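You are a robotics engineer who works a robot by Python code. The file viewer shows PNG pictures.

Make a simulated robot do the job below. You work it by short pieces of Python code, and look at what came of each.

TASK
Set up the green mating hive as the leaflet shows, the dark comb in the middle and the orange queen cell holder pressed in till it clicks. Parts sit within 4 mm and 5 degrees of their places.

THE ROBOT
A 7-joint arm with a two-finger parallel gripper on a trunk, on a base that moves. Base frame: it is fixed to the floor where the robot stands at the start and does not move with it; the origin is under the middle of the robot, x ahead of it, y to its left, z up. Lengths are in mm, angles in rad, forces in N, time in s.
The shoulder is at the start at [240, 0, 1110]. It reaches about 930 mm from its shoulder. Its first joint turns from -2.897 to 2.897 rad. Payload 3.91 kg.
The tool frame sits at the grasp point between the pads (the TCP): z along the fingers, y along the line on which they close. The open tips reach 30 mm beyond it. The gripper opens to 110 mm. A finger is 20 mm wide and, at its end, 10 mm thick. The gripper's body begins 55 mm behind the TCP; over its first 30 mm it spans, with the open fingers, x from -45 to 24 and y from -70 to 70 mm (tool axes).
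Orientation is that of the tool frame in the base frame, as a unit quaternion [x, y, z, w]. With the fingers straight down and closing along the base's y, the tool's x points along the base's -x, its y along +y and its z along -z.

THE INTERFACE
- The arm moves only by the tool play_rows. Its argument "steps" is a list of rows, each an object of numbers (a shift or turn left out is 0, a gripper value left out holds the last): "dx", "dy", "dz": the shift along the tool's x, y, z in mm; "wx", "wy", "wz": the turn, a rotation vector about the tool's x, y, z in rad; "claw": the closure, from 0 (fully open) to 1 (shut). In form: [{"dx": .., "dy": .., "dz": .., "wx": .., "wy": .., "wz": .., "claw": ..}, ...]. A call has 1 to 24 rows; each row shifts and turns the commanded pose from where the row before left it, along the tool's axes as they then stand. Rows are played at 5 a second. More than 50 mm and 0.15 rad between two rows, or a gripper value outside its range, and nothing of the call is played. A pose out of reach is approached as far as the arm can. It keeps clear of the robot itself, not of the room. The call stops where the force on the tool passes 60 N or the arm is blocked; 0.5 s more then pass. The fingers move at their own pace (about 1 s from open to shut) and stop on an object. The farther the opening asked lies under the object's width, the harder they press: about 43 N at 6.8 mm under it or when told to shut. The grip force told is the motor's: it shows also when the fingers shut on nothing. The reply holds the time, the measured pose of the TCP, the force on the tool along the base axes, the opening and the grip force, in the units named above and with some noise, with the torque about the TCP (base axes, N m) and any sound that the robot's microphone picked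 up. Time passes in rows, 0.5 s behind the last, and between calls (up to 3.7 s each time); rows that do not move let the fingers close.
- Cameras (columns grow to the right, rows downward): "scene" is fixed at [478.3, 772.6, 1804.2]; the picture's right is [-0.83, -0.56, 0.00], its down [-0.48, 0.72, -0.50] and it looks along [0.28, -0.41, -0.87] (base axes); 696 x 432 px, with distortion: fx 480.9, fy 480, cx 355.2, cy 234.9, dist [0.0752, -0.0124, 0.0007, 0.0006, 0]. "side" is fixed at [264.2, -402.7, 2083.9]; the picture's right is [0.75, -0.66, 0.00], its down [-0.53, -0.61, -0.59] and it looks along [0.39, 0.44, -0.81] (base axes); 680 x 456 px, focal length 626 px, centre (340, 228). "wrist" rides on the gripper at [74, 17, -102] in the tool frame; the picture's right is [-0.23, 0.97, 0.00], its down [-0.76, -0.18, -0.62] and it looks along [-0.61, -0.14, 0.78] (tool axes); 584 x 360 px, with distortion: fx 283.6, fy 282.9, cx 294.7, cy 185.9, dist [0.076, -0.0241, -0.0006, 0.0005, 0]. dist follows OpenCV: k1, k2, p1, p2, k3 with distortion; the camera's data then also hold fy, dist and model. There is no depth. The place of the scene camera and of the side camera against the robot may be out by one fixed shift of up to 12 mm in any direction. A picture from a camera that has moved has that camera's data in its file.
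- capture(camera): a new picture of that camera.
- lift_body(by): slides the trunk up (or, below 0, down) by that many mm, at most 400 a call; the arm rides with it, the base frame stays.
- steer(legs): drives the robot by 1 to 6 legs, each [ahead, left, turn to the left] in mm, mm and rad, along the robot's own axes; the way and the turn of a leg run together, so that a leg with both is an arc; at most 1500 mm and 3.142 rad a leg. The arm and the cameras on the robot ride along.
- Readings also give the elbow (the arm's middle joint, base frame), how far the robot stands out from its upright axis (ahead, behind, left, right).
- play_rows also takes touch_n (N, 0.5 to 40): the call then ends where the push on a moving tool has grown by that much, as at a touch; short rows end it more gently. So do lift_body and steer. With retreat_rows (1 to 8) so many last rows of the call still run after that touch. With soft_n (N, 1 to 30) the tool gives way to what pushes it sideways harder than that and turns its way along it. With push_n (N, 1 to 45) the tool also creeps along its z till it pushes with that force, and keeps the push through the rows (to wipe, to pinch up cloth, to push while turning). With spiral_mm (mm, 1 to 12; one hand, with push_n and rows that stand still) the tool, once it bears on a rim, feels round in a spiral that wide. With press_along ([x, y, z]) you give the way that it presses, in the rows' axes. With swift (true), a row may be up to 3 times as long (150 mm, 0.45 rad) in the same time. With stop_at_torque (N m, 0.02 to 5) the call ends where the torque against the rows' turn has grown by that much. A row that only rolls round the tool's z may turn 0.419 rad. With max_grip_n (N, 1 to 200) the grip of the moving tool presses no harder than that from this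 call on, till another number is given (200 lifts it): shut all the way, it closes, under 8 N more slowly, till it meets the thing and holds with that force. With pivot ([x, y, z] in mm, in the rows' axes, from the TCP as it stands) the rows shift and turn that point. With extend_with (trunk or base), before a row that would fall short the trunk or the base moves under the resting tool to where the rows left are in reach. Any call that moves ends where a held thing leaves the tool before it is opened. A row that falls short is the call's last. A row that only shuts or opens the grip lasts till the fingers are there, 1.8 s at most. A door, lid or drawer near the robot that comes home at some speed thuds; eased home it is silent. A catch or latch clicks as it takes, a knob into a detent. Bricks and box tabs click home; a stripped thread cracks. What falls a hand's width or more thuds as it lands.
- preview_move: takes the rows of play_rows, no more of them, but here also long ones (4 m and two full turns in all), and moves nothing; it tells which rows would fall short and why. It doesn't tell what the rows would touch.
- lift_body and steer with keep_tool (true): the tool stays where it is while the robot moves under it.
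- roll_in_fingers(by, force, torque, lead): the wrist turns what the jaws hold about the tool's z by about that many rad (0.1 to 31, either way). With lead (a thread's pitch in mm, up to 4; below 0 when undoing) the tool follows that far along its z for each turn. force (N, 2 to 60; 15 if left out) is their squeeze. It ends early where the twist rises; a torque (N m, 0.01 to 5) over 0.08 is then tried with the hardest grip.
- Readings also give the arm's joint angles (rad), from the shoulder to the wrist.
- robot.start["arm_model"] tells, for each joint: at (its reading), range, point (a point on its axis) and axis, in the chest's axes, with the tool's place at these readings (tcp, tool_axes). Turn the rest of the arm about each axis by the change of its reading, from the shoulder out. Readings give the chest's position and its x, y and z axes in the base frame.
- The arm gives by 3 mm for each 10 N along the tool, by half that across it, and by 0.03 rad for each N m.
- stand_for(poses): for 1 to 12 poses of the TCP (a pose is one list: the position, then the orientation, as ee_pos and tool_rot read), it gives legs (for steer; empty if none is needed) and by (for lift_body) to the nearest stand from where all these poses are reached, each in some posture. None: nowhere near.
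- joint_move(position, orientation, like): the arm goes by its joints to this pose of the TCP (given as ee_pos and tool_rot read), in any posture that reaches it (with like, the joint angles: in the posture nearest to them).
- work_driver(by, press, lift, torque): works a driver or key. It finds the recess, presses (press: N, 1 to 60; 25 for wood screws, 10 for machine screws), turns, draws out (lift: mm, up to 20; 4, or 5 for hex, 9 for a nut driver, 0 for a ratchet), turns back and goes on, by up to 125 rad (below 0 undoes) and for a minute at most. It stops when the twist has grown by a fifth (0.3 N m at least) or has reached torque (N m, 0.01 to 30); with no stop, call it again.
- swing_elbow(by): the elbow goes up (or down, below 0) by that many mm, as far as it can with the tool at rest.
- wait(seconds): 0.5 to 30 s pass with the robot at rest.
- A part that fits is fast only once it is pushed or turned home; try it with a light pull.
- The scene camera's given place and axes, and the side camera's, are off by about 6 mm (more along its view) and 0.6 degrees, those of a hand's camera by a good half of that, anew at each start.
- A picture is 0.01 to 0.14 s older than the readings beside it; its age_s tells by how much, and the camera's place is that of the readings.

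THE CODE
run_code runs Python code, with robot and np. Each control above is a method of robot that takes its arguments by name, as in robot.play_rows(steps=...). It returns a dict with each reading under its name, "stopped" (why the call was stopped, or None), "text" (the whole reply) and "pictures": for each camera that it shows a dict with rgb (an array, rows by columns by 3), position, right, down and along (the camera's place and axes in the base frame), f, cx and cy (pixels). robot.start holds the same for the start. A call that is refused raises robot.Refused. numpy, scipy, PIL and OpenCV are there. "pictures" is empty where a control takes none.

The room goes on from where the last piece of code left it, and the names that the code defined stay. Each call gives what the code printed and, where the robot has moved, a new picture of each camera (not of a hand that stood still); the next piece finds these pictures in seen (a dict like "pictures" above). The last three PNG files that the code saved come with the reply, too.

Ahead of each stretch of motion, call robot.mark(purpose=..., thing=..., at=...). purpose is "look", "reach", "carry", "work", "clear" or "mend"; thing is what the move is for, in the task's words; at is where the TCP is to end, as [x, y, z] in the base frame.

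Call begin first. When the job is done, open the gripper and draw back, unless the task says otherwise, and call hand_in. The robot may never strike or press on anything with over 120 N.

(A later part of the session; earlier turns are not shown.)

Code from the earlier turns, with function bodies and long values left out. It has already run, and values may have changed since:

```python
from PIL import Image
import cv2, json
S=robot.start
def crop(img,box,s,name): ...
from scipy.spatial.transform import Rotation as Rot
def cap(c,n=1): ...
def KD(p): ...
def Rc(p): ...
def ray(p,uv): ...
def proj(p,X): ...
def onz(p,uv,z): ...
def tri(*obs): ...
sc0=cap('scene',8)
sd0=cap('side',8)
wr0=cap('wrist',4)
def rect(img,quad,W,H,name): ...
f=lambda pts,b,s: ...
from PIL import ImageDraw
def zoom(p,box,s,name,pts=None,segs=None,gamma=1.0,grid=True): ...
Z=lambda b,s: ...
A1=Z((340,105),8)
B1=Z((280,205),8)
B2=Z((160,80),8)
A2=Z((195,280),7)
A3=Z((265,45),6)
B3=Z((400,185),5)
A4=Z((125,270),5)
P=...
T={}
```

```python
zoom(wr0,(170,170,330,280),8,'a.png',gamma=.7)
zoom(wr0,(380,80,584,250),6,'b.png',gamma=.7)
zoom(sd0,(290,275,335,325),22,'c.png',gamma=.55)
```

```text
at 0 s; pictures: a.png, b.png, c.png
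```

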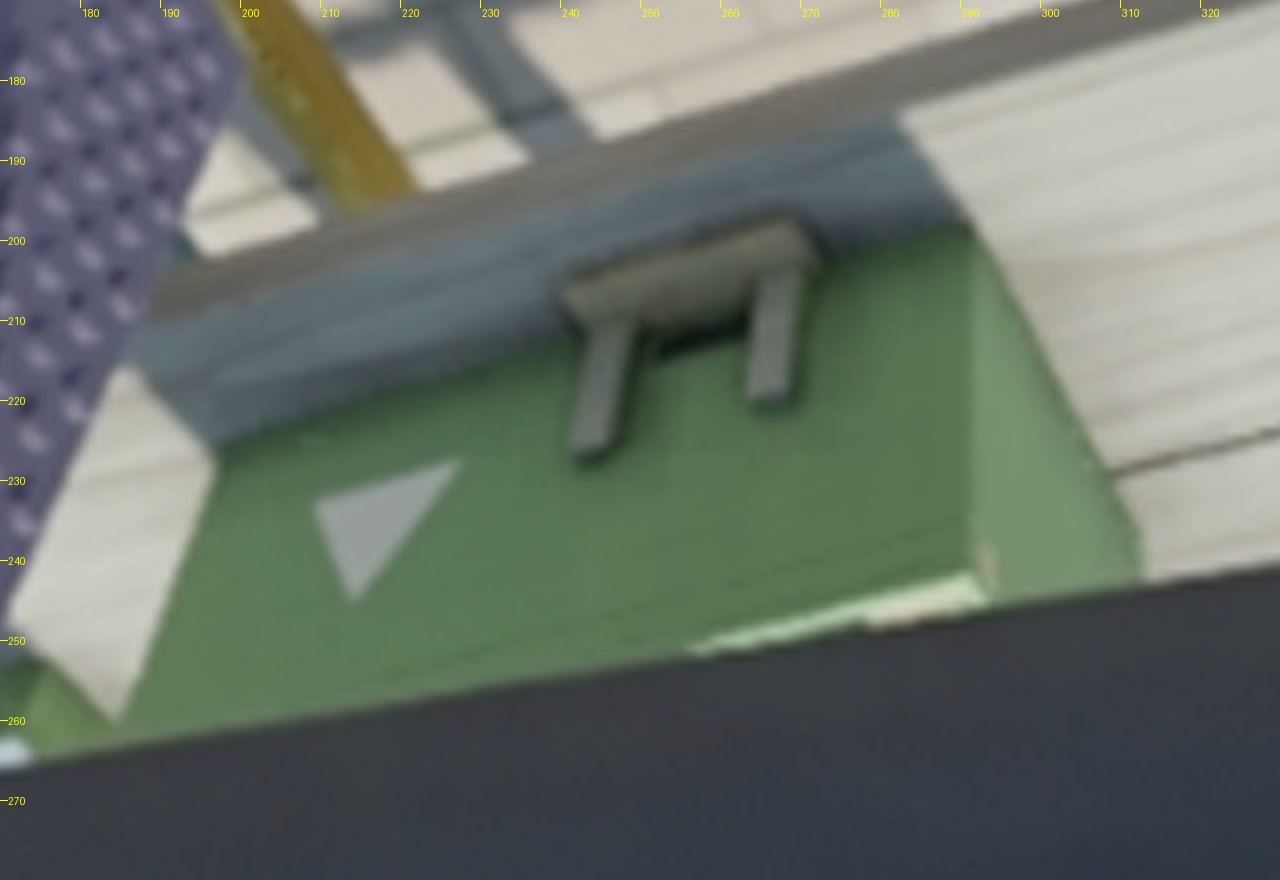

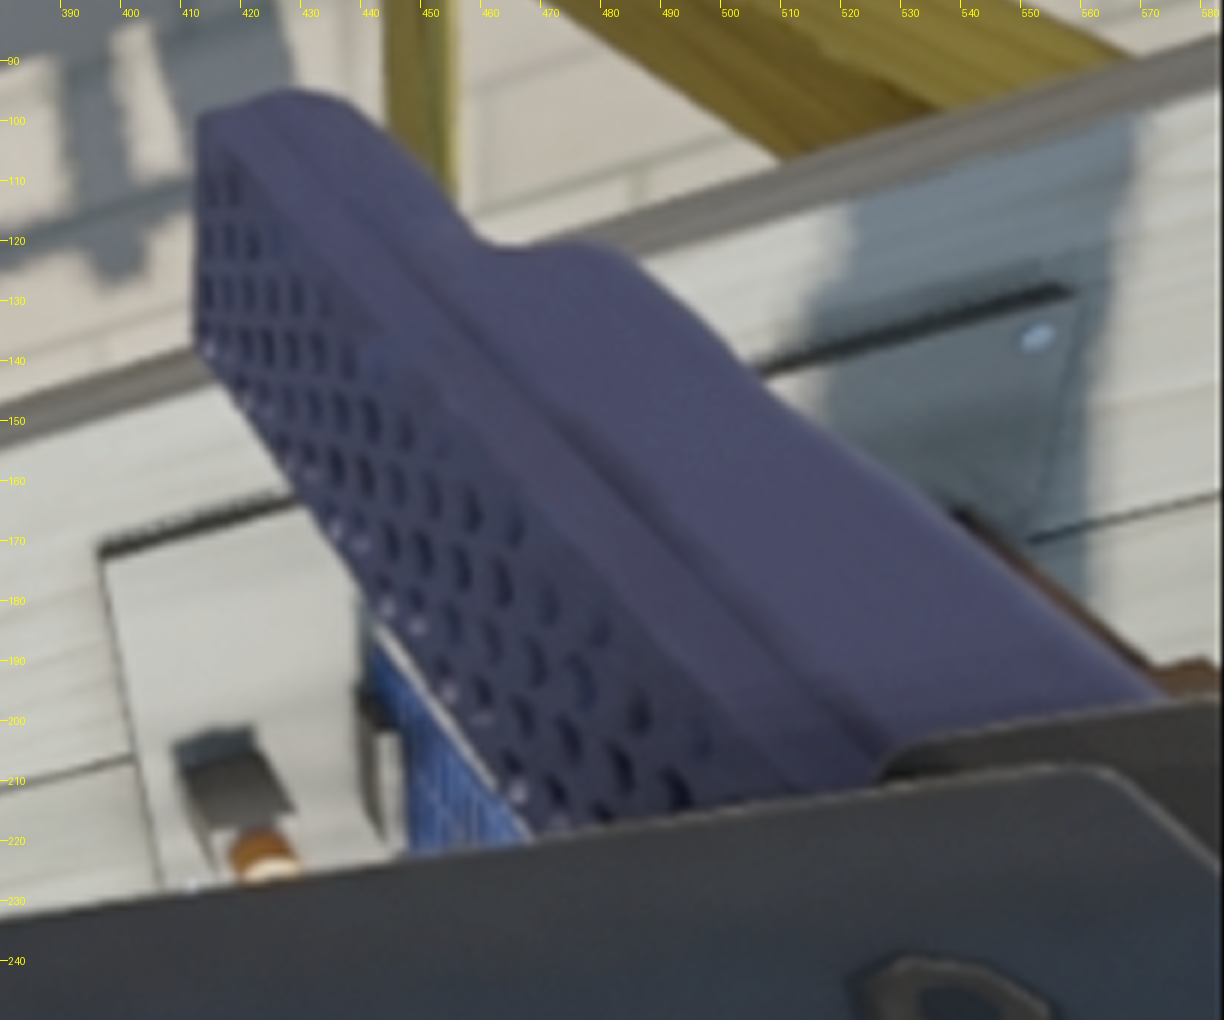

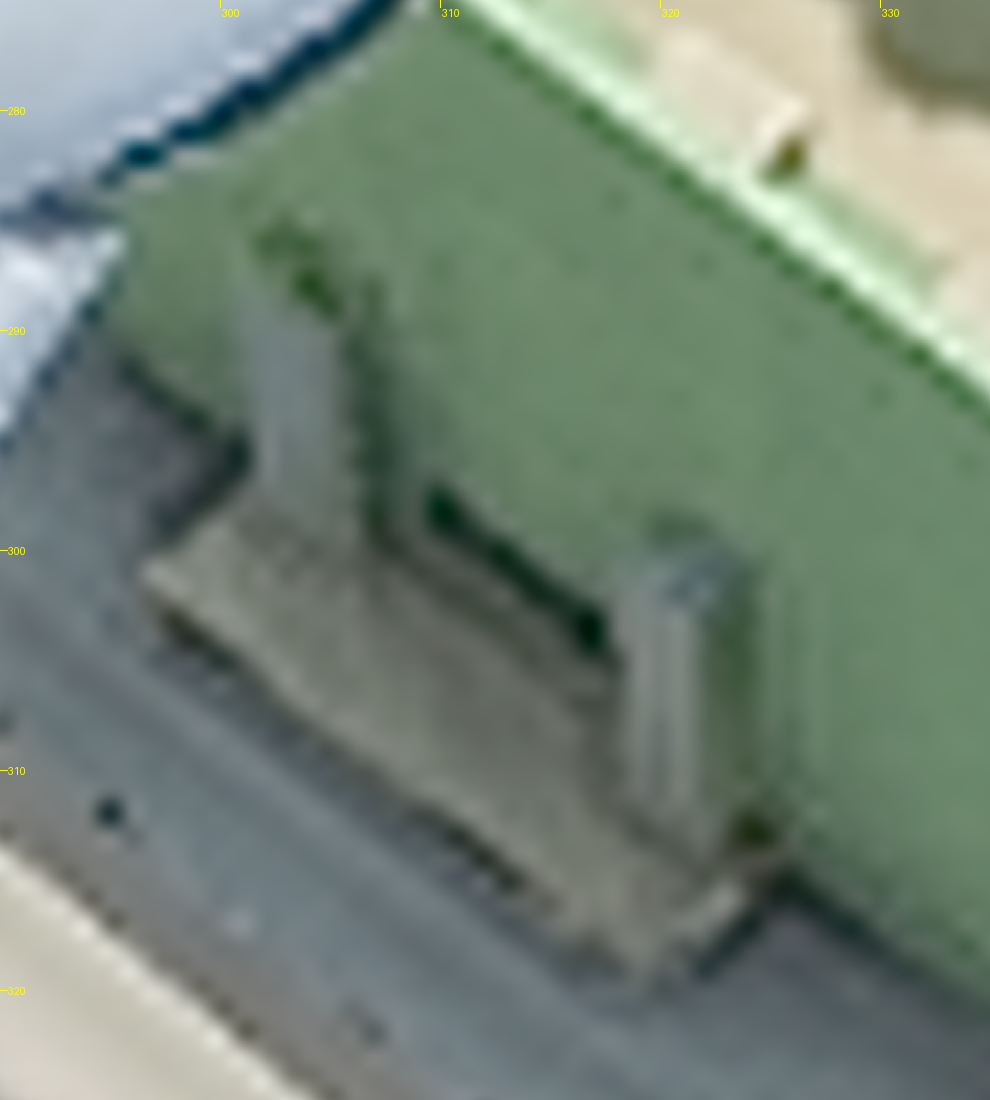

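```python
for uv in [(497,103),(440,205),(400,275),(360,355),(322,425)]: print('edge',onz(sc0,uv,805))
for uv in [(128,168),(290,310),(462,452),(608,262),(283,62)]: print('side',onz(sd0,uv,805))
print('leg',onz(sd0,(200,317),0),onz(sc0,(430,251),0))
print('red',onz(sc0,A2(932,455),885),onz(sc0,A2(845,612),885))
def Rdown(psi,tilt=0):
    # psi deg about base z; tilt deg: fingertips lean toward tool -x side
    return Rot.from_euler('z',psi,degrees=True)*Rot.from_quat([0,1,0,0])*Rot.from_euler('y',-tilt,degrees=True)
def pose(p,psi): return list(map(float,p))+list(map(float,Rdown(psi).as_quat()))
ps=[pose((665,590,895),7),pose((685,170,895),8),pose((950,700,915),107),pose((950,700,1060),107),pose((778,70,915),98),pose((778,70,1080),98),pose((1075,80,845),7),pose((1075,80,1000),7),pose((933,-150,870),7),pose((933,-150,1030),7),pose((750,742,930),7),pose((768,140,960),98)]
r=robot.stand_for(poses=ps);print(r)
# finger tip check in wrist camera
ee=np.array(S['ee_pos']);R0=Rot.from_quat(S['tool_rot'])
tips=[ee+R0.apply([x,y,30]) for x in(-10,10) for y in(-55,55)]
print(proj(wr0,tips))
for i in range(3):
    r=robot.capture(camera='wrist');print(r.keys(),{a:b for a,b in r['pictures']['wrist'].items() if a in('position','along')})
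```

```text
edge [ 709.2 -284.6  805. ]
edge [673.7 105.5 805. ]
edge [656.2 325.  805. ]
edge [630.2 529.1 805. ]
edge [616.3 682.8 805. ]
side [578.2 827.3 805. ]
side [637.  196.8 805. ]
side [ 695.5 -281.9  805. ]
side [1299.7 -209.6  805. ]
side [1167.3  896.6  805. ]
leg [601.  772.4   0. ] [ 752.5 -202.9    0. ]
red [680.1 566.9 885. ] [674.6 615.  885. ]
{'stopped': None, 'text': 'legs: None\nby: None', 'legs': None, 'by': None, 'pictures': {}}
[[206.4 175.3]
 [402.9 136. ]
 [190.4 145.9]
 [403.3  99.3]]
dict_keys(['stopped', 'text', 'taken', 'pictures']) {'position': array([ 279.1,  345.5, 1285.9]), 'along': array([ 0.6, -0.1, -0.8])}
dict_keys(['stopped', 'text', 'taken', 'pictures']) {'position': array([ 279.1,  345.5, 1285.9]), 'along': array([ 0.6, -0.1, -0.8])}
dict_keys(['stopped', 'text', 'taken', 'pictures']) {'position': array([ 279.1,  345.5, 1285.9]), 'along': array([ 0.6, -0.1, -0.8])}
at 0 s; pictures: scene, wrist, side
```

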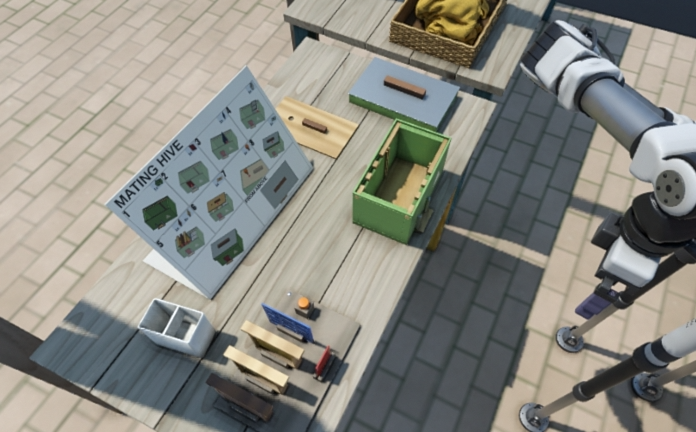

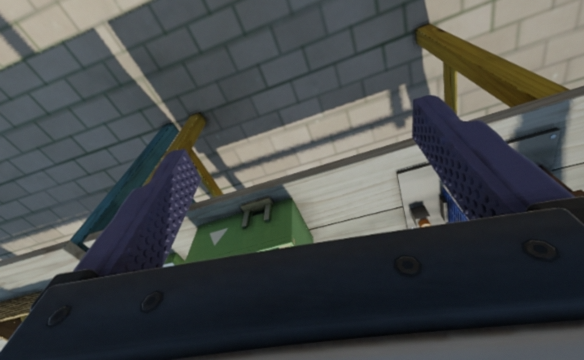

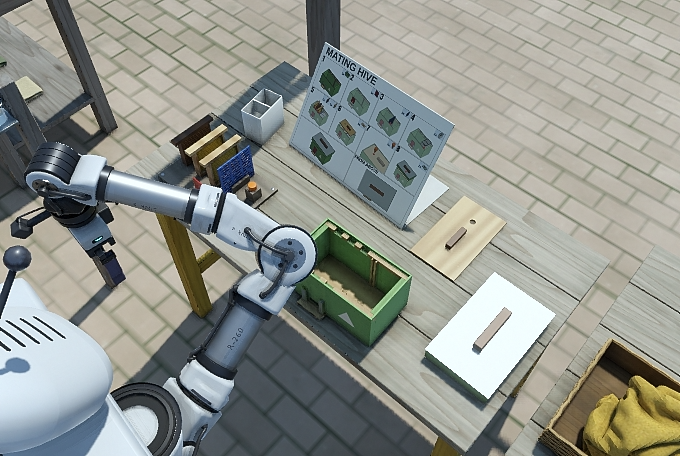

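```python
from scipy.optimize import least_squares
AM=S['arm_model'];q_at=np.array(AM['at']);rng=np.array(AM['range']);PT=np.array(AM['point']);AX=np.array(AM['axis']);AX/=np.linalg.norm(AX,axis=1)[:,None]
tcp0=np.array(AM['tcp']);TA0=np.array(AM['tool_axes']).T
def rod(a,t):
    K=np.array([[0,-a[2],a[1]],[a[2],0,-a[0]],[-a[1],a[0],0]]);return np.eye(3)+np.sin(t)*K+(1-np.cos(t))*K@K
def fk(q):
    R=np.eye(3);t=np.zeros(3);pts=[];axs=[]
    for i in range(7):
        pts.append(R@PT[i]+t);axs.append(R@AX[i])
        Ri=rod(AX[i],q[i]-q_at[i]);ti=PT[i]-Ri@PT[i]
        t=R@ti+t;R=R@Ri
    return R@tcp0+t,R@TA0,np.array(pts),np.array(axs)
def ik(p,Rm,q0,it=60,mid=0.0):
    q=np.array(q0,float)
    for k in range(it):
        x,R,pts,axs=fk(q)
        e=np.r_[(p-x)/300,Rot.from_matrix(Rm@R.T).as_rotvec()]
        J=np.vstack([np.cross(axs,x-pts).T/300,axs.T])
        m=np.minimum(q-rng[:,0],rng[:,1]-q);w=np.clip(m/0.3,0.02,1)
        W=np.diag(w)
        Jp=W@J.T@np.linalg.inv(J@W@J.T+1e-4*np.eye(6))
        dq=Jp@e
        g=-(np.clip(q-(rng[:,1]-.3),0,None)+np.clip(q-(rng[:,0]+.3),None,0))
        dq+=(np.eye(7)-np.linalg.pinv(J)@J)@g*0.3
        dq*=min(1,0.3/np.abs(dq).max())
        q=np.clip(q+dq,rng[:,0],rng[:,1])
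        if np.abs(dq).max()<1e-4:break
    x,R,pts,axs=fk(q)
    return q,np.linalg.norm(p-x)+300*np.linalg.norm(Rot.from_matrix(Rm@R.T).as_rotvec()),pts[3]
def tochest(p,Rm,base,zc):
    Rb=Rot.from_euler('z',base[2],degrees=True).as_matrix()
    c=np.array([base[0],base[1],zc])+Rb@[140,0,0]
    return Rb.T@(np.array(p)-c),Rb.T@Rm,c,Rb
np.set_printoptions(precision=2)
def simpath(path,base,zc,q=None):
    q=q_at.copy() if q is None else q
    x,R,_,_=fk(q)
    for name,p,psi in path:
        pc,Rm,c,Rb=tochest(p,Rdown(psi).as_matrix(),base,zc)
        rv=Rot.from_matrix(Rm@R.T).as_rotvec();worst=0
        for s in np.linspace(0,1,9)[1:]:
            q,e,el=ik(x+(pc-x)*s,Rot.from_rotvec(rv*s).as_matrix()@R,q,25);worst=max(worst,e)
        x,R=pc,Rm
        print(name.ljust(8),q,'err %.0f/%.0f'%(e,worst),(Rb@el+c).round())
path=[('slide',(665,590,895),7),('up',(665,590,1000),7),('ov',(680,170,1000),8),('in',(680,170,895),8),('up',(690,170,1050),8),('exc',(770,574,935),7),('ov',(755,107,1070),8),('fo',(950,700,1060),-72),('f',(950,700,915),-72),('fo',(950,700,1070),-72),('ho',(778,70,1080),-82),('h',(778,70,915),-82),('dark',(750,742,930),7),('co',(1075,80,1000),7),('c',(1075,80,845),7),('hv',(768,140,1000),97),('or',(777,517,880),50),('roof',(933,-150,870),7),('ro',(933,-150,1030),7),('hv',(768,140,1000),97)]
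simpath(path,(230,290,0),1110)
```

```text
slide    [ 0.16  1.6  -1.61  2.3  -1.58  1.52 -1.12] err 0/0 [ 831.  269. 1119.]
up       [ 0.16  1.72 -1.35  2.26 -1.32  1.64 -1.14] err 0/0 [ 826.  268. 1171.]
ov       [ 1.82  1.63 -1.2   2.57 -1.22  1.71 -2.47] err 23/84 [ 412.  -66. 1143.]
in       [ 1.85  1.53 -1.6   2.57 -1.62  1.59 -2.48] err 59/59 [ 403.  -65. 1094.]
up       [ 1.81  1.74 -1.07  2.51 -1.06  1.71 -2.49] err 0/57 [ 418.  -59. 1189.]
exc      [ 0.3   1.84 -1.64  2.12 -1.38  1.38 -1.48] err 0/10 [ 813.  220. 1202.]
ov       [ 1.75  1.81 -1.18  2.24 -1.14  1.72 -2.71] err 0/0 [ 439.  -57. 1208.]
fo       [-0.14  1.86 -1.58  1.1  -1.31  1.69 -0.63] err 0/0 [ 807.  372. 1212.]
f        [-0.1   1.68 -1.69  1.22 -1.43  1.49 -0.58] err 0/0 [ 823.  362. 1143.]
fo       [-0.14  1.87 -1.57  1.09 -1.31  1.71 -0.63] err 0/0 [ 806.  374. 1216.]
ho       [ 1.74  1.85 -1.22  2.11 -1.15  1.71 -1.26] err 0/0 [ 444.  -54. 1220.]
h        [ 1.74  1.66 -1.59  2.24 -1.51  1.5  -1.22] err 0/0 [ 445.  -69. 1142.]
dark     [-0.17  1.67 -1.59  1.68 -1.48  1.54 -1.41] err 0/0 [ 817.  387. 1143.]
co       [ 0.89  1.65 -1.42  1.12 -1.56  1.74 -3.  ] err 9/9 [ 722.   32. 1144.]
c        [ 0.91  1.53 -1.67  1.15 -1.57  1.46 -3.  ] err 6/7 [ 719.   29. 1090.]
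hv       [ 1.47  1.27 -1.11  2.3  -1.43  2.01 -3.  ] err 337/337 [ 536.  -54. 1019.]
or       [ 0.48  1.44 -1.58  2.22 -1.68  1.65 -2.27] err 0/247 [ 803.  157. 1062.]
roof     [ 1.41  1.44 -1.46  1.18 -1.74  1.62 -3.  ] err 190/190 [ 563.  -57. 1066.]
ro       [ 1.35  1.6  -1.25  1.1  -1.68  1.87 -3.  ] err 189/192 [ 582.  -53. 1130.]
hv       [ 1.47  1.27 -1.11  2.3  -1.43  2.01 -3.  ] err 337/337 [ 536.  -54. 1018.]
at 0 s; pictures: none, as the robot has not moved
```

```python
pathA=[('slide',(665,590,895),7),('up',(665,590,1000),7),('ov',(680,170,1000),8),('in',(680,170,895),8),('up',(690,170,1050),8),('exc',(770,574,935),7),('ov',(755,107,1070),8),('in',(755,107,935),8),('fo',(950,700,1060),-72),('f',(950,700,915),-72),('fo',(950,700,1070),-72),('ho',(778,70,1080),-82),('h',(778,70,915),-82),('dark',(750,742,930),7),('hv',(760,188,1060),8),('hv',(760,188,935),8)]
for b in [(160,380,0),(150,380,7)]:
    print(b);simpath(pathA,b,1110)
pathB=[('hv',(760,188,1035),8),('co',(1075,80,1000),-160),('c',(1075,80,845),-173),('hv',(768,140,1000),-82),('or',(777,517,880),-82),('hole',(760,200,960),-82),('roof',(933,-150,870),-173),('ro',(933,-150,1030),-173),('hv',(768,140,1000),-82)]
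simpath(pathB,(180,130,0),1110)
print(robot.stand_for(poses=[pose(p,s) for n,p,s in pathA[:12]]))
print(onz(sd0,(105,130),0))
```

```text
(160, 380, 0)
slide    [ 0.51  1.54 -1.59  2.36 -1.61  1.58 -1.41] err 0/0 [ 731.  234. 1098.]
up       [ 0.5   1.66 -1.31  2.32 -1.33  1.7  -1.41] err 0/0 [ 730.  238. 1151.]
ov       [ 1.79  1.64 -1.31  2.29 -1.35  1.72 -2.76] err 0/0 [ 355.   23. 1143.]
in       [ 1.81  1.48 -1.56  2.33 -1.63  1.64 -2.77] err 0/0 [ 350.   23. 1078.]
up       [ 1.76  1.75 -1.23  2.21 -1.22  1.73 -2.78] err 0/0 [ 365.   28. 1184.]
exc      [ 0.57  1.84 -1.64  2.1  -1.37  1.37 -1.76] err 0/0 [ 712.  223. 1204.]
ov       [ 1.63  1.76 -1.27  1.9  -1.29  1.78 -2.96] err 0/0 [ 413.   27. 1189.]
in       [ 1.65  1.52 -1.46  2.   -1.57  1.69 -2.93] err 0/0 [ 407.   19. 1096.]
fo       [ 0.03  1.84 -1.55  1.07 -1.35  1.72 -0.82] err 0/0 [ 748.  406. 1205.]
f        [ 0.06  1.65 -1.66  1.19 -1.46  1.52 -0.77] err 0/0 [ 761.  392. 1136.]
fo       [ 0.02  1.86 -1.57  1.06 -1.32  1.72 -0.83] err 0/0 [ 745.  408. 1214.]
ho       [ 1.6   1.87 -1.37  1.74 -1.24  1.71 -1.52] err 0/0 [ 423.   37. 1222.]
h        [ 1.61  1.67 -1.62  1.85 -1.49  1.5  -1.48] err 0/0 [ 420.   20. 1143.]
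dark     [ 0.1   1.68 -1.59  1.79 -1.47  1.53 -1.57] err 0/0 [ 760.  381. 1148.]
hv       [ 1.55  1.79 -1.28  2.04 -1.24  1.72 -2.73] err 0/0 [ 440.   32. 1200.]
hv       [ 1.56  1.61 -1.51  2.13 -1.51  1.61 -2.7 ] err 0/0 [ 440.   21. 1125.]
(150, 380, 7)
slide    [ 0.74  1.51 -1.58  2.39 -1.62  1.61 -1.49] err 0/0 [ 702.  230. 1086.]
up       [ 0.72  1.65 -1.3   2.35 -1.32  1.71 -1.49] err 0/0 [ 703.  235. 1147.]
ov       [ 1.91  1.63 -1.32  2.2  -1.38  1.73 -2.84] err 0/0 [ 345.   51. 1140.]
in       [ 1.93  1.5  -1.57  2.24 -1.62  1.62 -2.85] err 0/0 [ 338.   52. 1085.]
up       [ 1.88  1.73 -1.24  2.13 -1.26  1.76 -2.86] err 0/0 [ 356.   55. 1177.]
exc      [ 0.77  1.8  -1.62  2.11 -1.39  1.41 -1.82] err 0/0 [ 689.  225. 1191.]
ov       [ 1.69  1.64 -1.2   1.8  -1.41  1.91 -3.  ] err 3/3 [ 421.   51. 1149.]
in       [ 1.76  1.54 -1.47  1.9  -1.57  1.68 -3.  ] err 5/5 [ 400.   48. 1101.]
fo       [ 0.21  1.84 -1.54  1.1  -1.35  1.72 -0.86] err 0/0 [ 737.  414. 1205.]
f        [ 0.25  1.65 -1.66  1.21 -1.46  1.52 -0.81] err 0/0 [ 749.  400. 1136.]
fo       [ 0.2   1.86 -1.56  1.08 -1.32  1.72 -0.87] err 0/0 [ 735.  416. 1214.]
ho       [ 1.7   1.87 -1.4   1.63 -1.26  1.72 -1.61] err 0/0 [ 422.   67. 1222.]
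h        [ 1.71  1.67 -1.63  1.75 -1.48  1.5  -1.56] err 0/0 [ 418.   50. 1143.]
dark     [ 0.3   1.68 -1.59  1.84 -1.47  1.52 -1.61] err 0/0 [ 747.  381. 1149.]
hv       [ 1.67  1.78 -1.29  1.96 -1.27  1.74 -2.82] err 0/0 [ 430.   60. 1193.]
hv       [ 1.68  1.53 -1.46  2.05 -1.56  1.69 -2.79] err 0/0 [ 428.   50. 1098.]
hv       [ 0.99  1.73 -1.25  2.27 -1.24  1.71 -1.96] err 0/0 [ 641. -148. 1179.]
co       [ 0.58  1.82 -1.72  1.01 -1.28  1.58  0.06] err 0/0 [ 732.  -33. 1193.]
c        [ 0.58  1.62 -1.85  1.04 -1.38  1.36  0.31] err 0/0 [ 740.  -38. 1119.]
hv       [ 1.17  1.86 -1.4   2.29 -1.24  1.5  -0.58] err 0/0 [ 586. -172. 1220.]
or       [ 0.    1.73 -1.77  1.7  -1.44  1.35 -0.04] err 0/0 [ 777.  163. 1159.]
hole     [ 0.98  1.86 -1.52  2.32 -1.32  1.4  -0.39] err 0/0 [ 640. -137. 1216.]
roof     [ 1.2   1.71 -1.83  1.45 -1.39  1.34  0.09] err 0/0 [ 582. -191. 1152.]
ro       [ 1.21  1.87 -1.6   1.39 -1.27  1.6   0.06] err 0/0 [ 573. -180. 1215.]
hv       [ 1.16  1.81 -1.38  2.29 -1.27  1.55 -0.56] err 0/0 [ 590. -175. 1203.]
{'stopped': None, 'text': 'legs: [[225.0, 375.0, 0.0]]\nby: 0.0', 'legs': [[225.0, 375.0, 0.0]], 'by': 0.0, 'pictures': {}}
[ 815.17 1878.89    0.  ]
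at 0 s; pictures: scene, wrist, side
```

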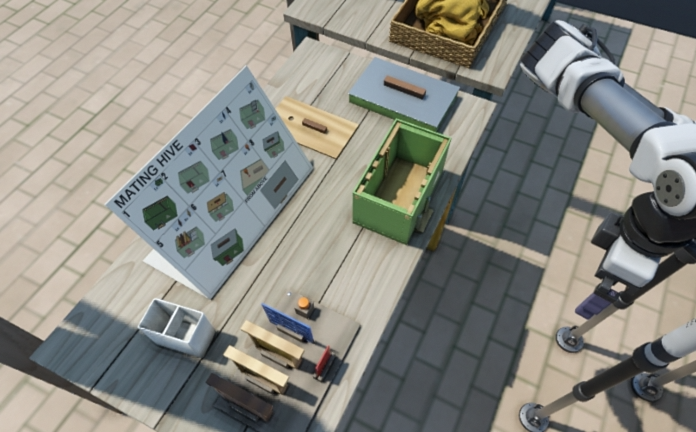

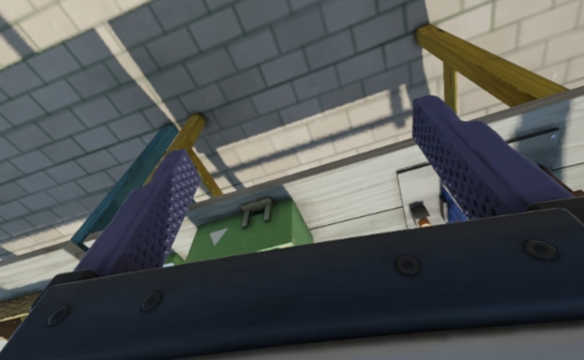

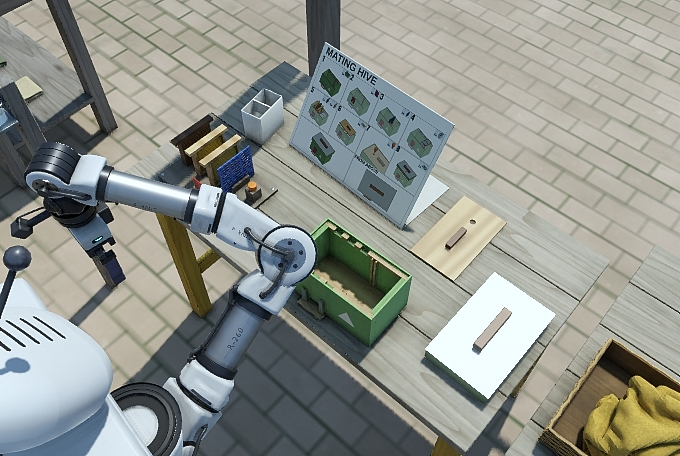

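```python
LOG=[]
def rep(r):
    print({k:r.get(k) for k in('stopped','clock','ee_pos','tool_rot','ft_force','torque','finger_gap','finger_force','joint angles','robot x, y, heading')})
    LOG.append(r)
robot.mark(purpose='reach',thing='red entrance slide',at=[518,673,1183])
r=robot.steer(legs=[[165,345,0]]);print(r['text'])
last=r
wr1=cap('wrist',4);sc1=cap('scene',4);sd1=cap('side',6)
np.set_printoptions(precision=4)
print({a:b for a,b in wr1.items() if a!='rgb'})
zoom(wr1,(0,0,584,270),2.5,'a.png',gamma=.8)
```

```text
clock: 3.3
ee_pos: [517.7, 673.2, 1182.6]
tool_rot: [0.0, 1.0, 0.0, 0.0]
ft_force: [0.6, -0.6, 0.3]
torque: [0.02, 0.01, 0.03]
finger_gap: 110.1
finger_force: 0.0
joint angles: [-0.101, 1.951, -0.995, 2.012, -0.953, 1.874, -0.817]
elbow: [724.8, 410.0, 1261.0]
trunk travel left (down, up): [-625.0, 57.0]
robot x, y, heading: [163.3, 347.3, -0.003]
stands out: [638.0, 340.0, 398.0, 340.0]
chest position: [303.7, 344.8, 1109.8]
chest axes: [[1.0, -0.0016, 0.0004], [0.0016, 1.0, 0.0005], [-0.0004, -0.0005, 1.0]]
{'position': array([ 443.8,  692.7, 1286.5]), 'right': array([0.2284, 0.9735, 0.0007]), 'down': array([ 0.7611, -0.179 ,  0.6234]), 'along': array([ 0.607 , -0.1419, -0.782 ]), 'f': 283.6, 'cx': 294.7, 'cy': 185.9, 'fy': 282.9, 'dist': array([ 0.076 , -0.0241, -0.0006,  0.0005,  0.    ]), 'model': 'radial', 'age_s': 0.106}
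at 3 s; pictures: scene, wrist, side, a.png
```

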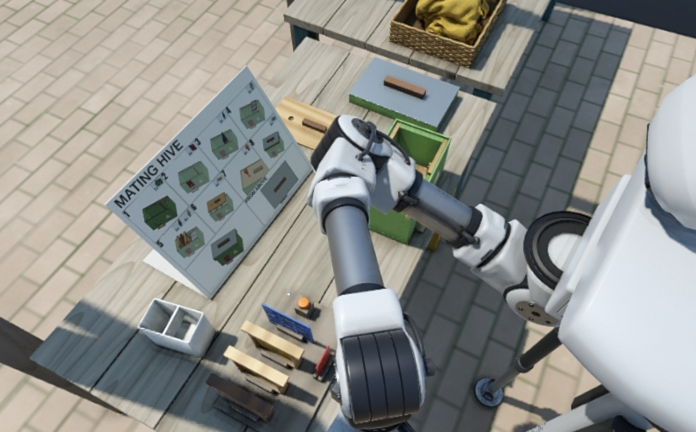

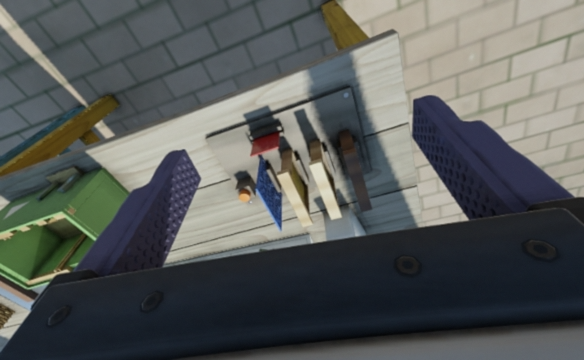

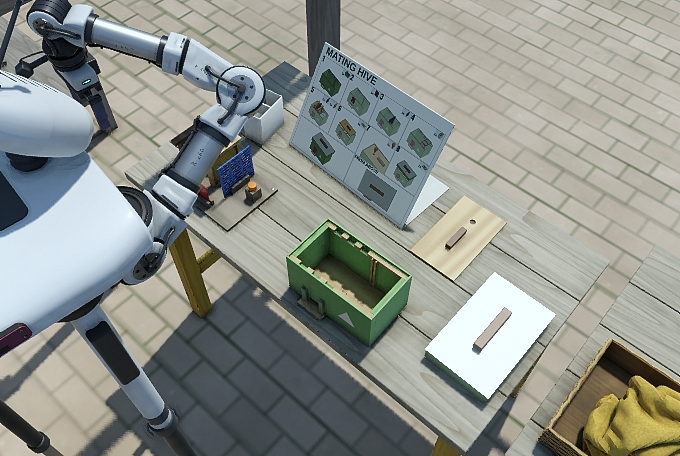

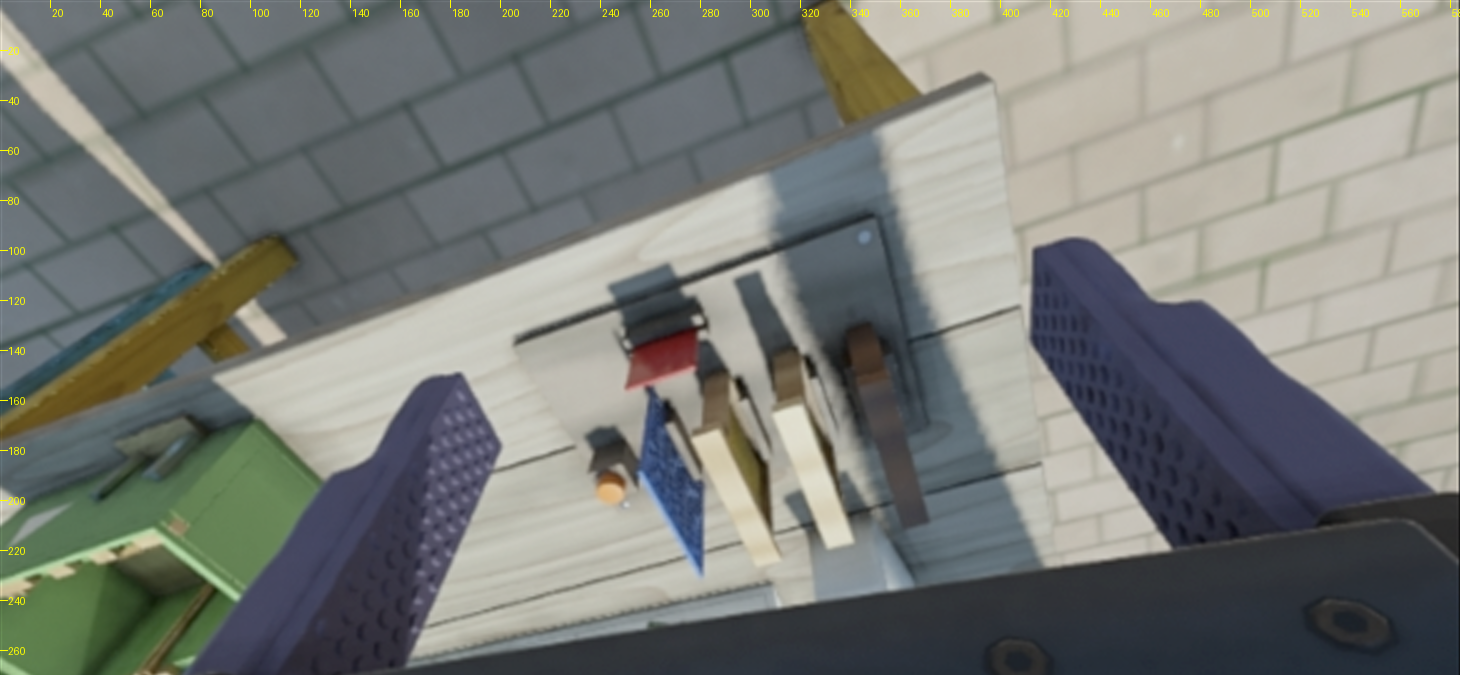

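```python
zoom(wr1,(195,75,385,240),7,'a.png',gamma=.8)
zoom(wr1,(0,150,140,290),8,'b.png',gamma=.8)
zoom(sd1,(275,205,425,355),8,'c.png',gamma=.7)
print({a:b for a,b in seen['wrist'].items() if a in('position','right','down','along')})
print(robot.preview_move(steps=[{'dz':10}]))
```

```text
{'position': array([ 443.8,  692.7, 1286.5]), 'right': array([0.2284, 0.9735, 0.0007]), 'down': array([ 0.7611, -0.179 ,  0.6234]), 'along': array([ 0.607 , -0.1419, -0.782 ])}
{'stopped': None, 'text': 'every row is in reach', 'every row is in reach': '', 'pictures': {}}
at 3 s; pictures: scene, wrist, side, a.png, b.png, c.png
```

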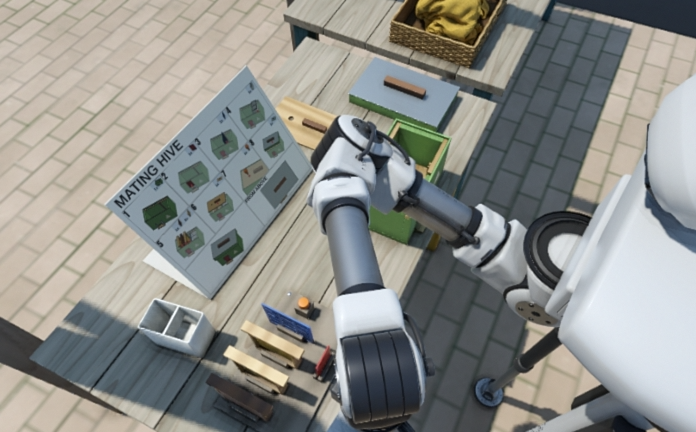

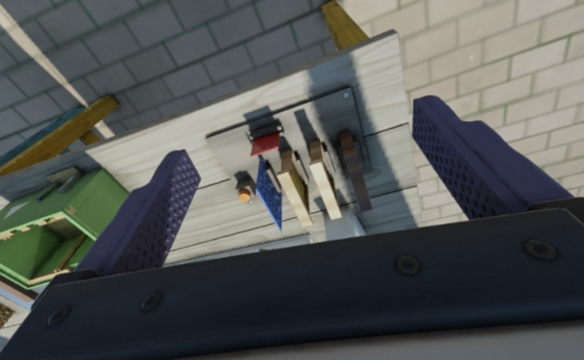

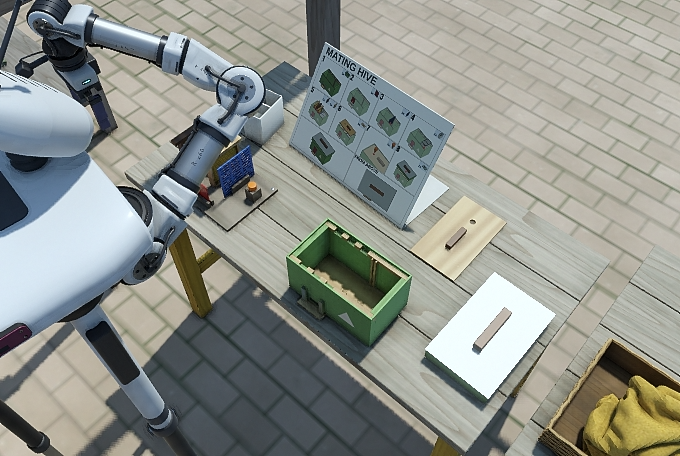

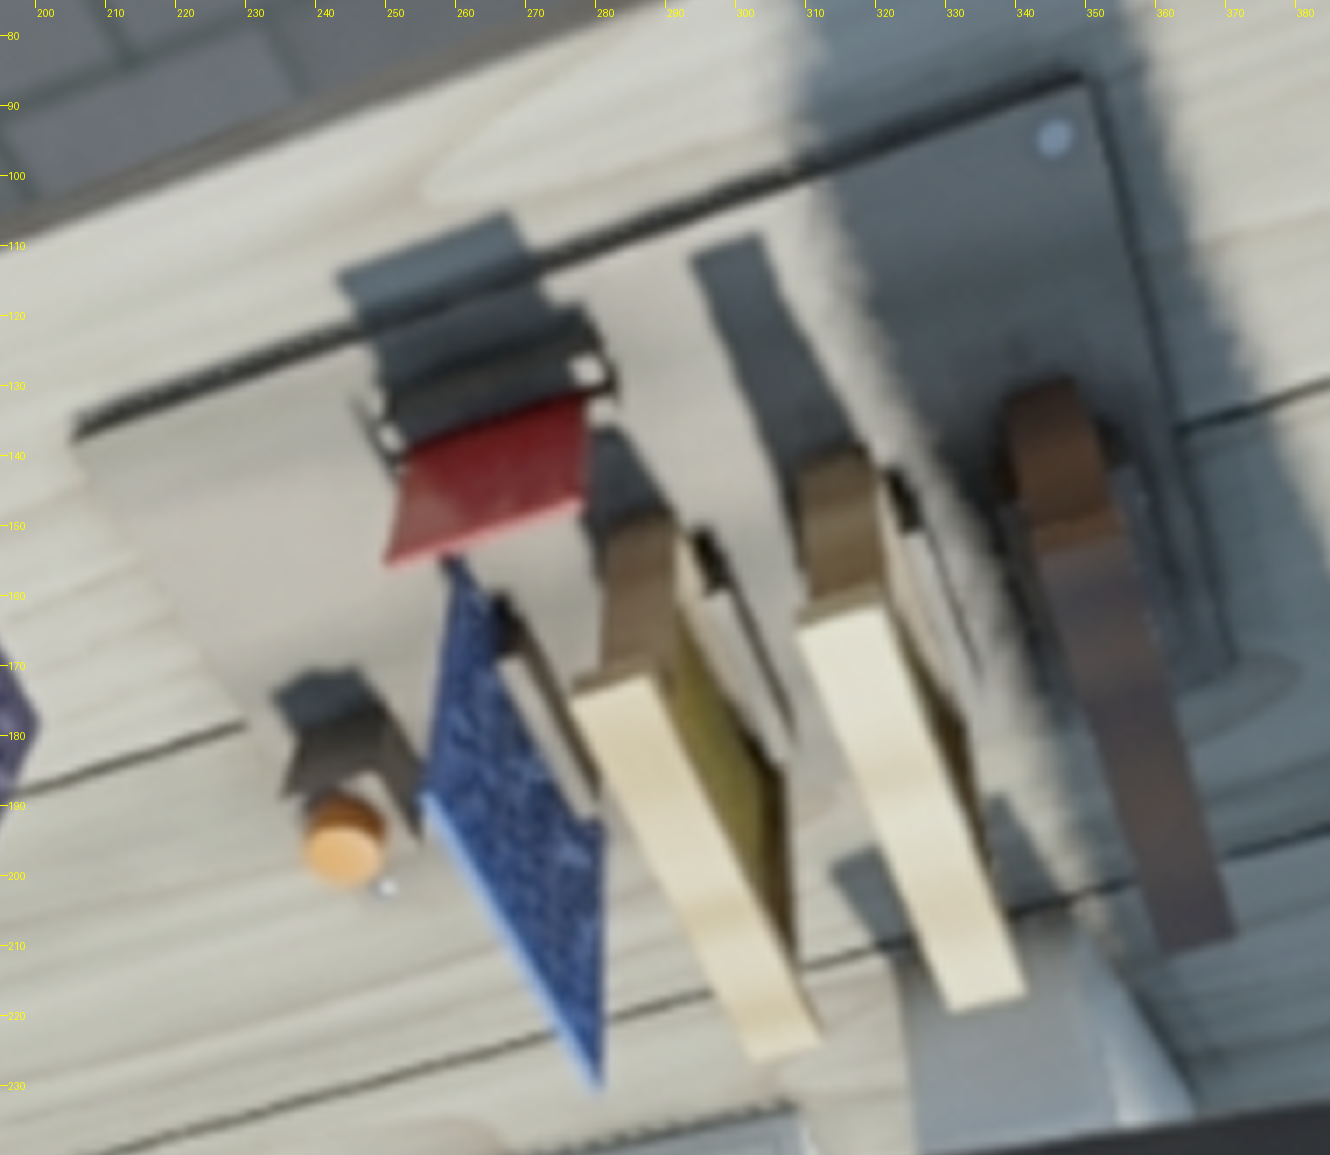

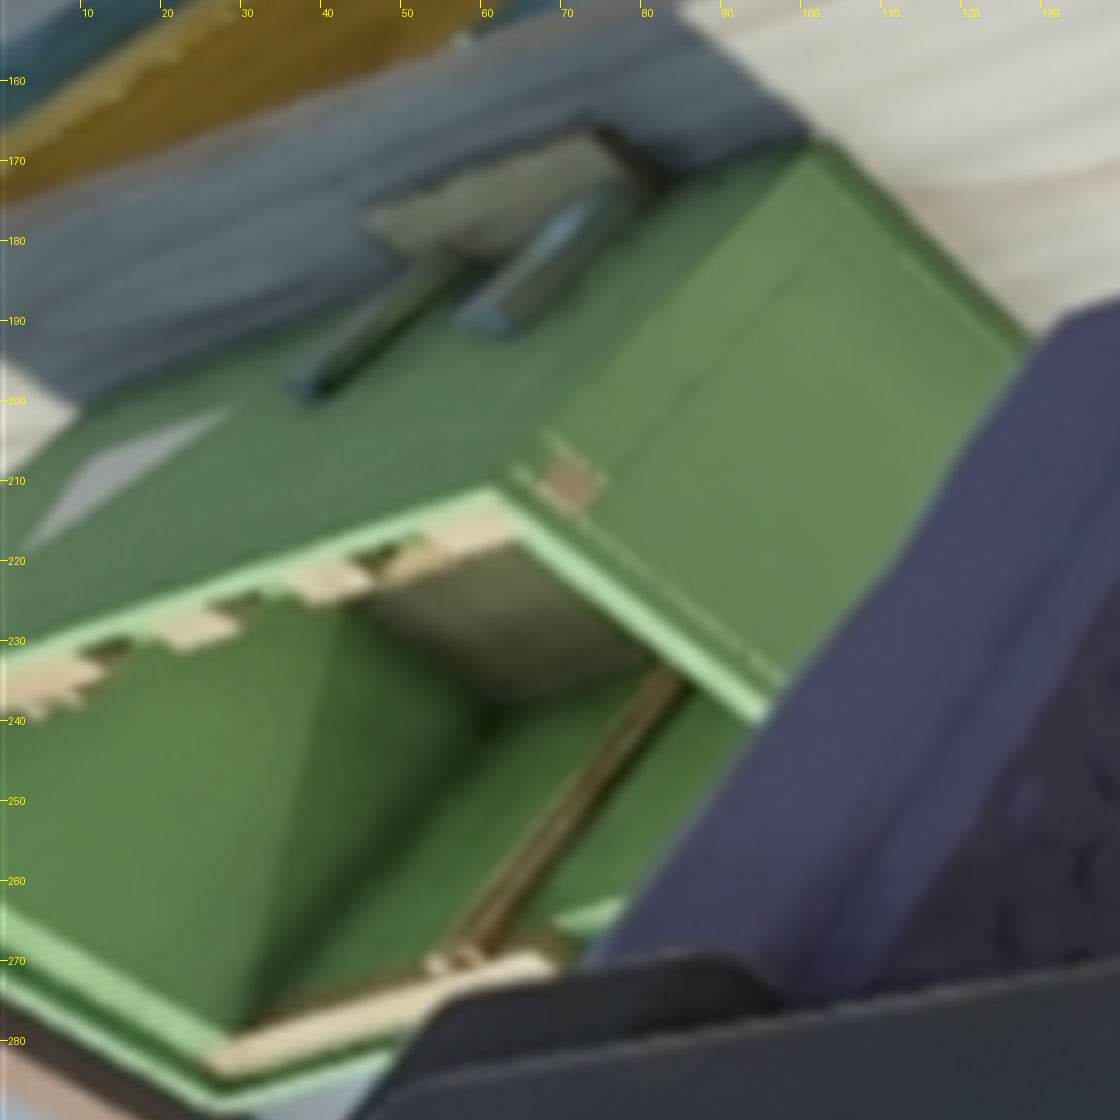

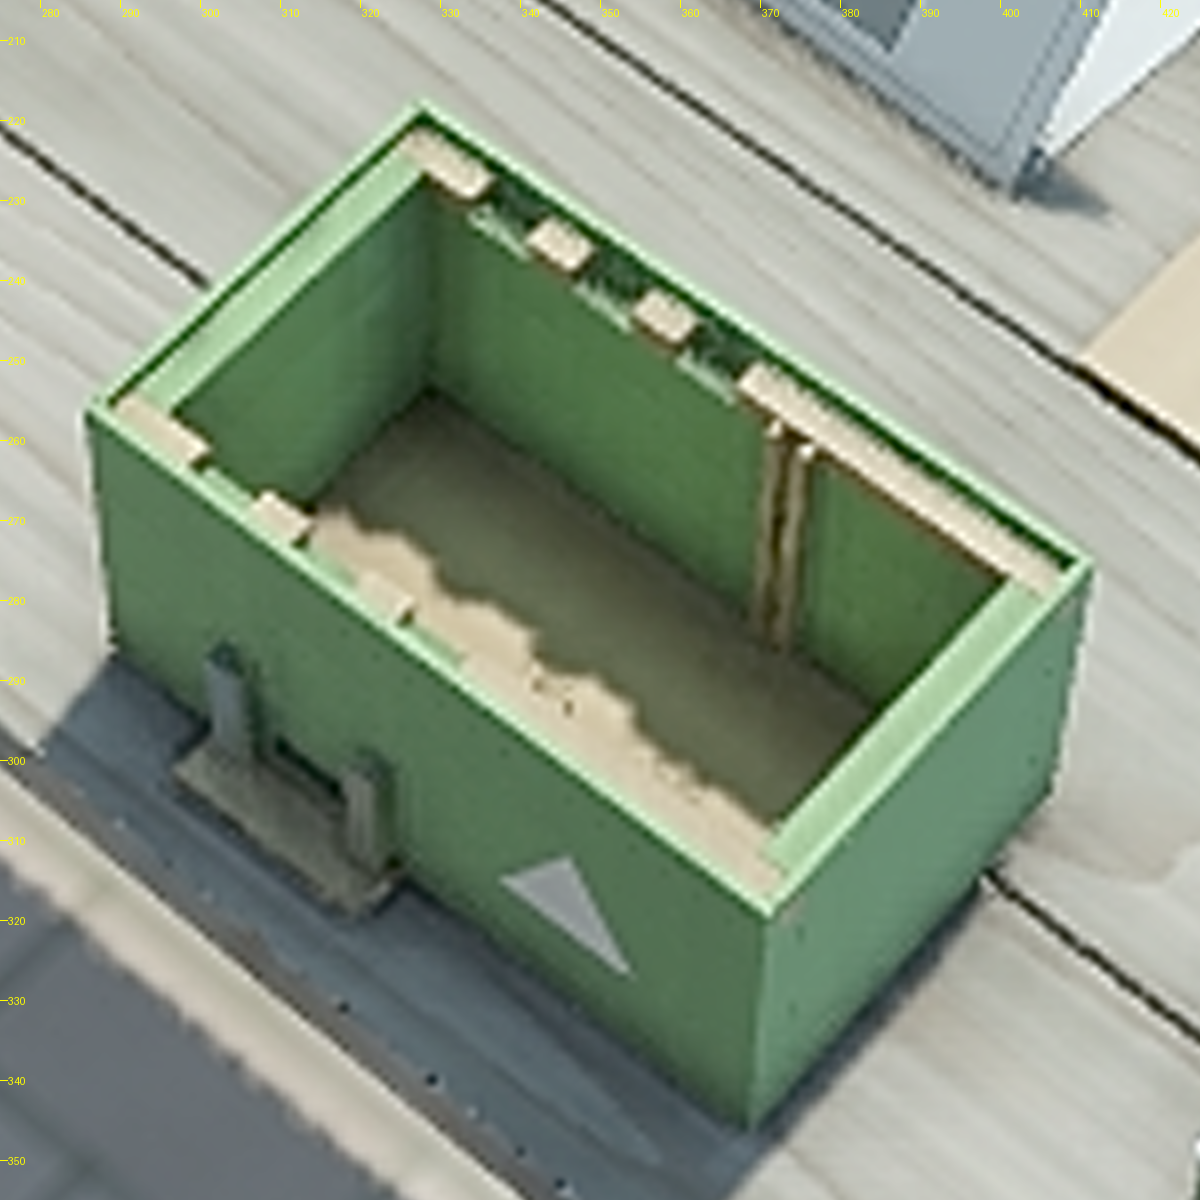

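```python
zoom(wr1,(150,135,220,205),12,'a.png',gamma=.8)
zoom(wr1,(395,85,465,155),12,'b.png',gamma=.8)
# nominal mount
Rm0=np.array([[-0.2283,0.9736,0],[-0.7611,-0.1784,-0.6236],[-0.6071,-0.1425,0.7818]]);Rm0=Rot.from_matrix(Rm0).as_matrix()
tm0=np.array([73.7,17.3,-102.4])
def toolcam(Rm=Rm0,tm=tm0):
    p={k:v for k,v in wr1.items()};p['position']=tm;p['right'],p['down'],p['along']=Rm;return p
tc=toolcam()
for uv,x in [((412.2,135.8),-10),((412.8,98.5),10),((200.5,178),-10),((185,149),10)]:
    o,d=ray(tc,uv);print(o+d*(x-o[0])/d[0])
```

```text
[-10.      59.4986  28.9327]
[10.     59.2679 29.251 ]
[-10.     -57.8229  28.5197]
[ 10.     -56.9919  27.8191]
at 3 s; pictures: a.png, b.png
```

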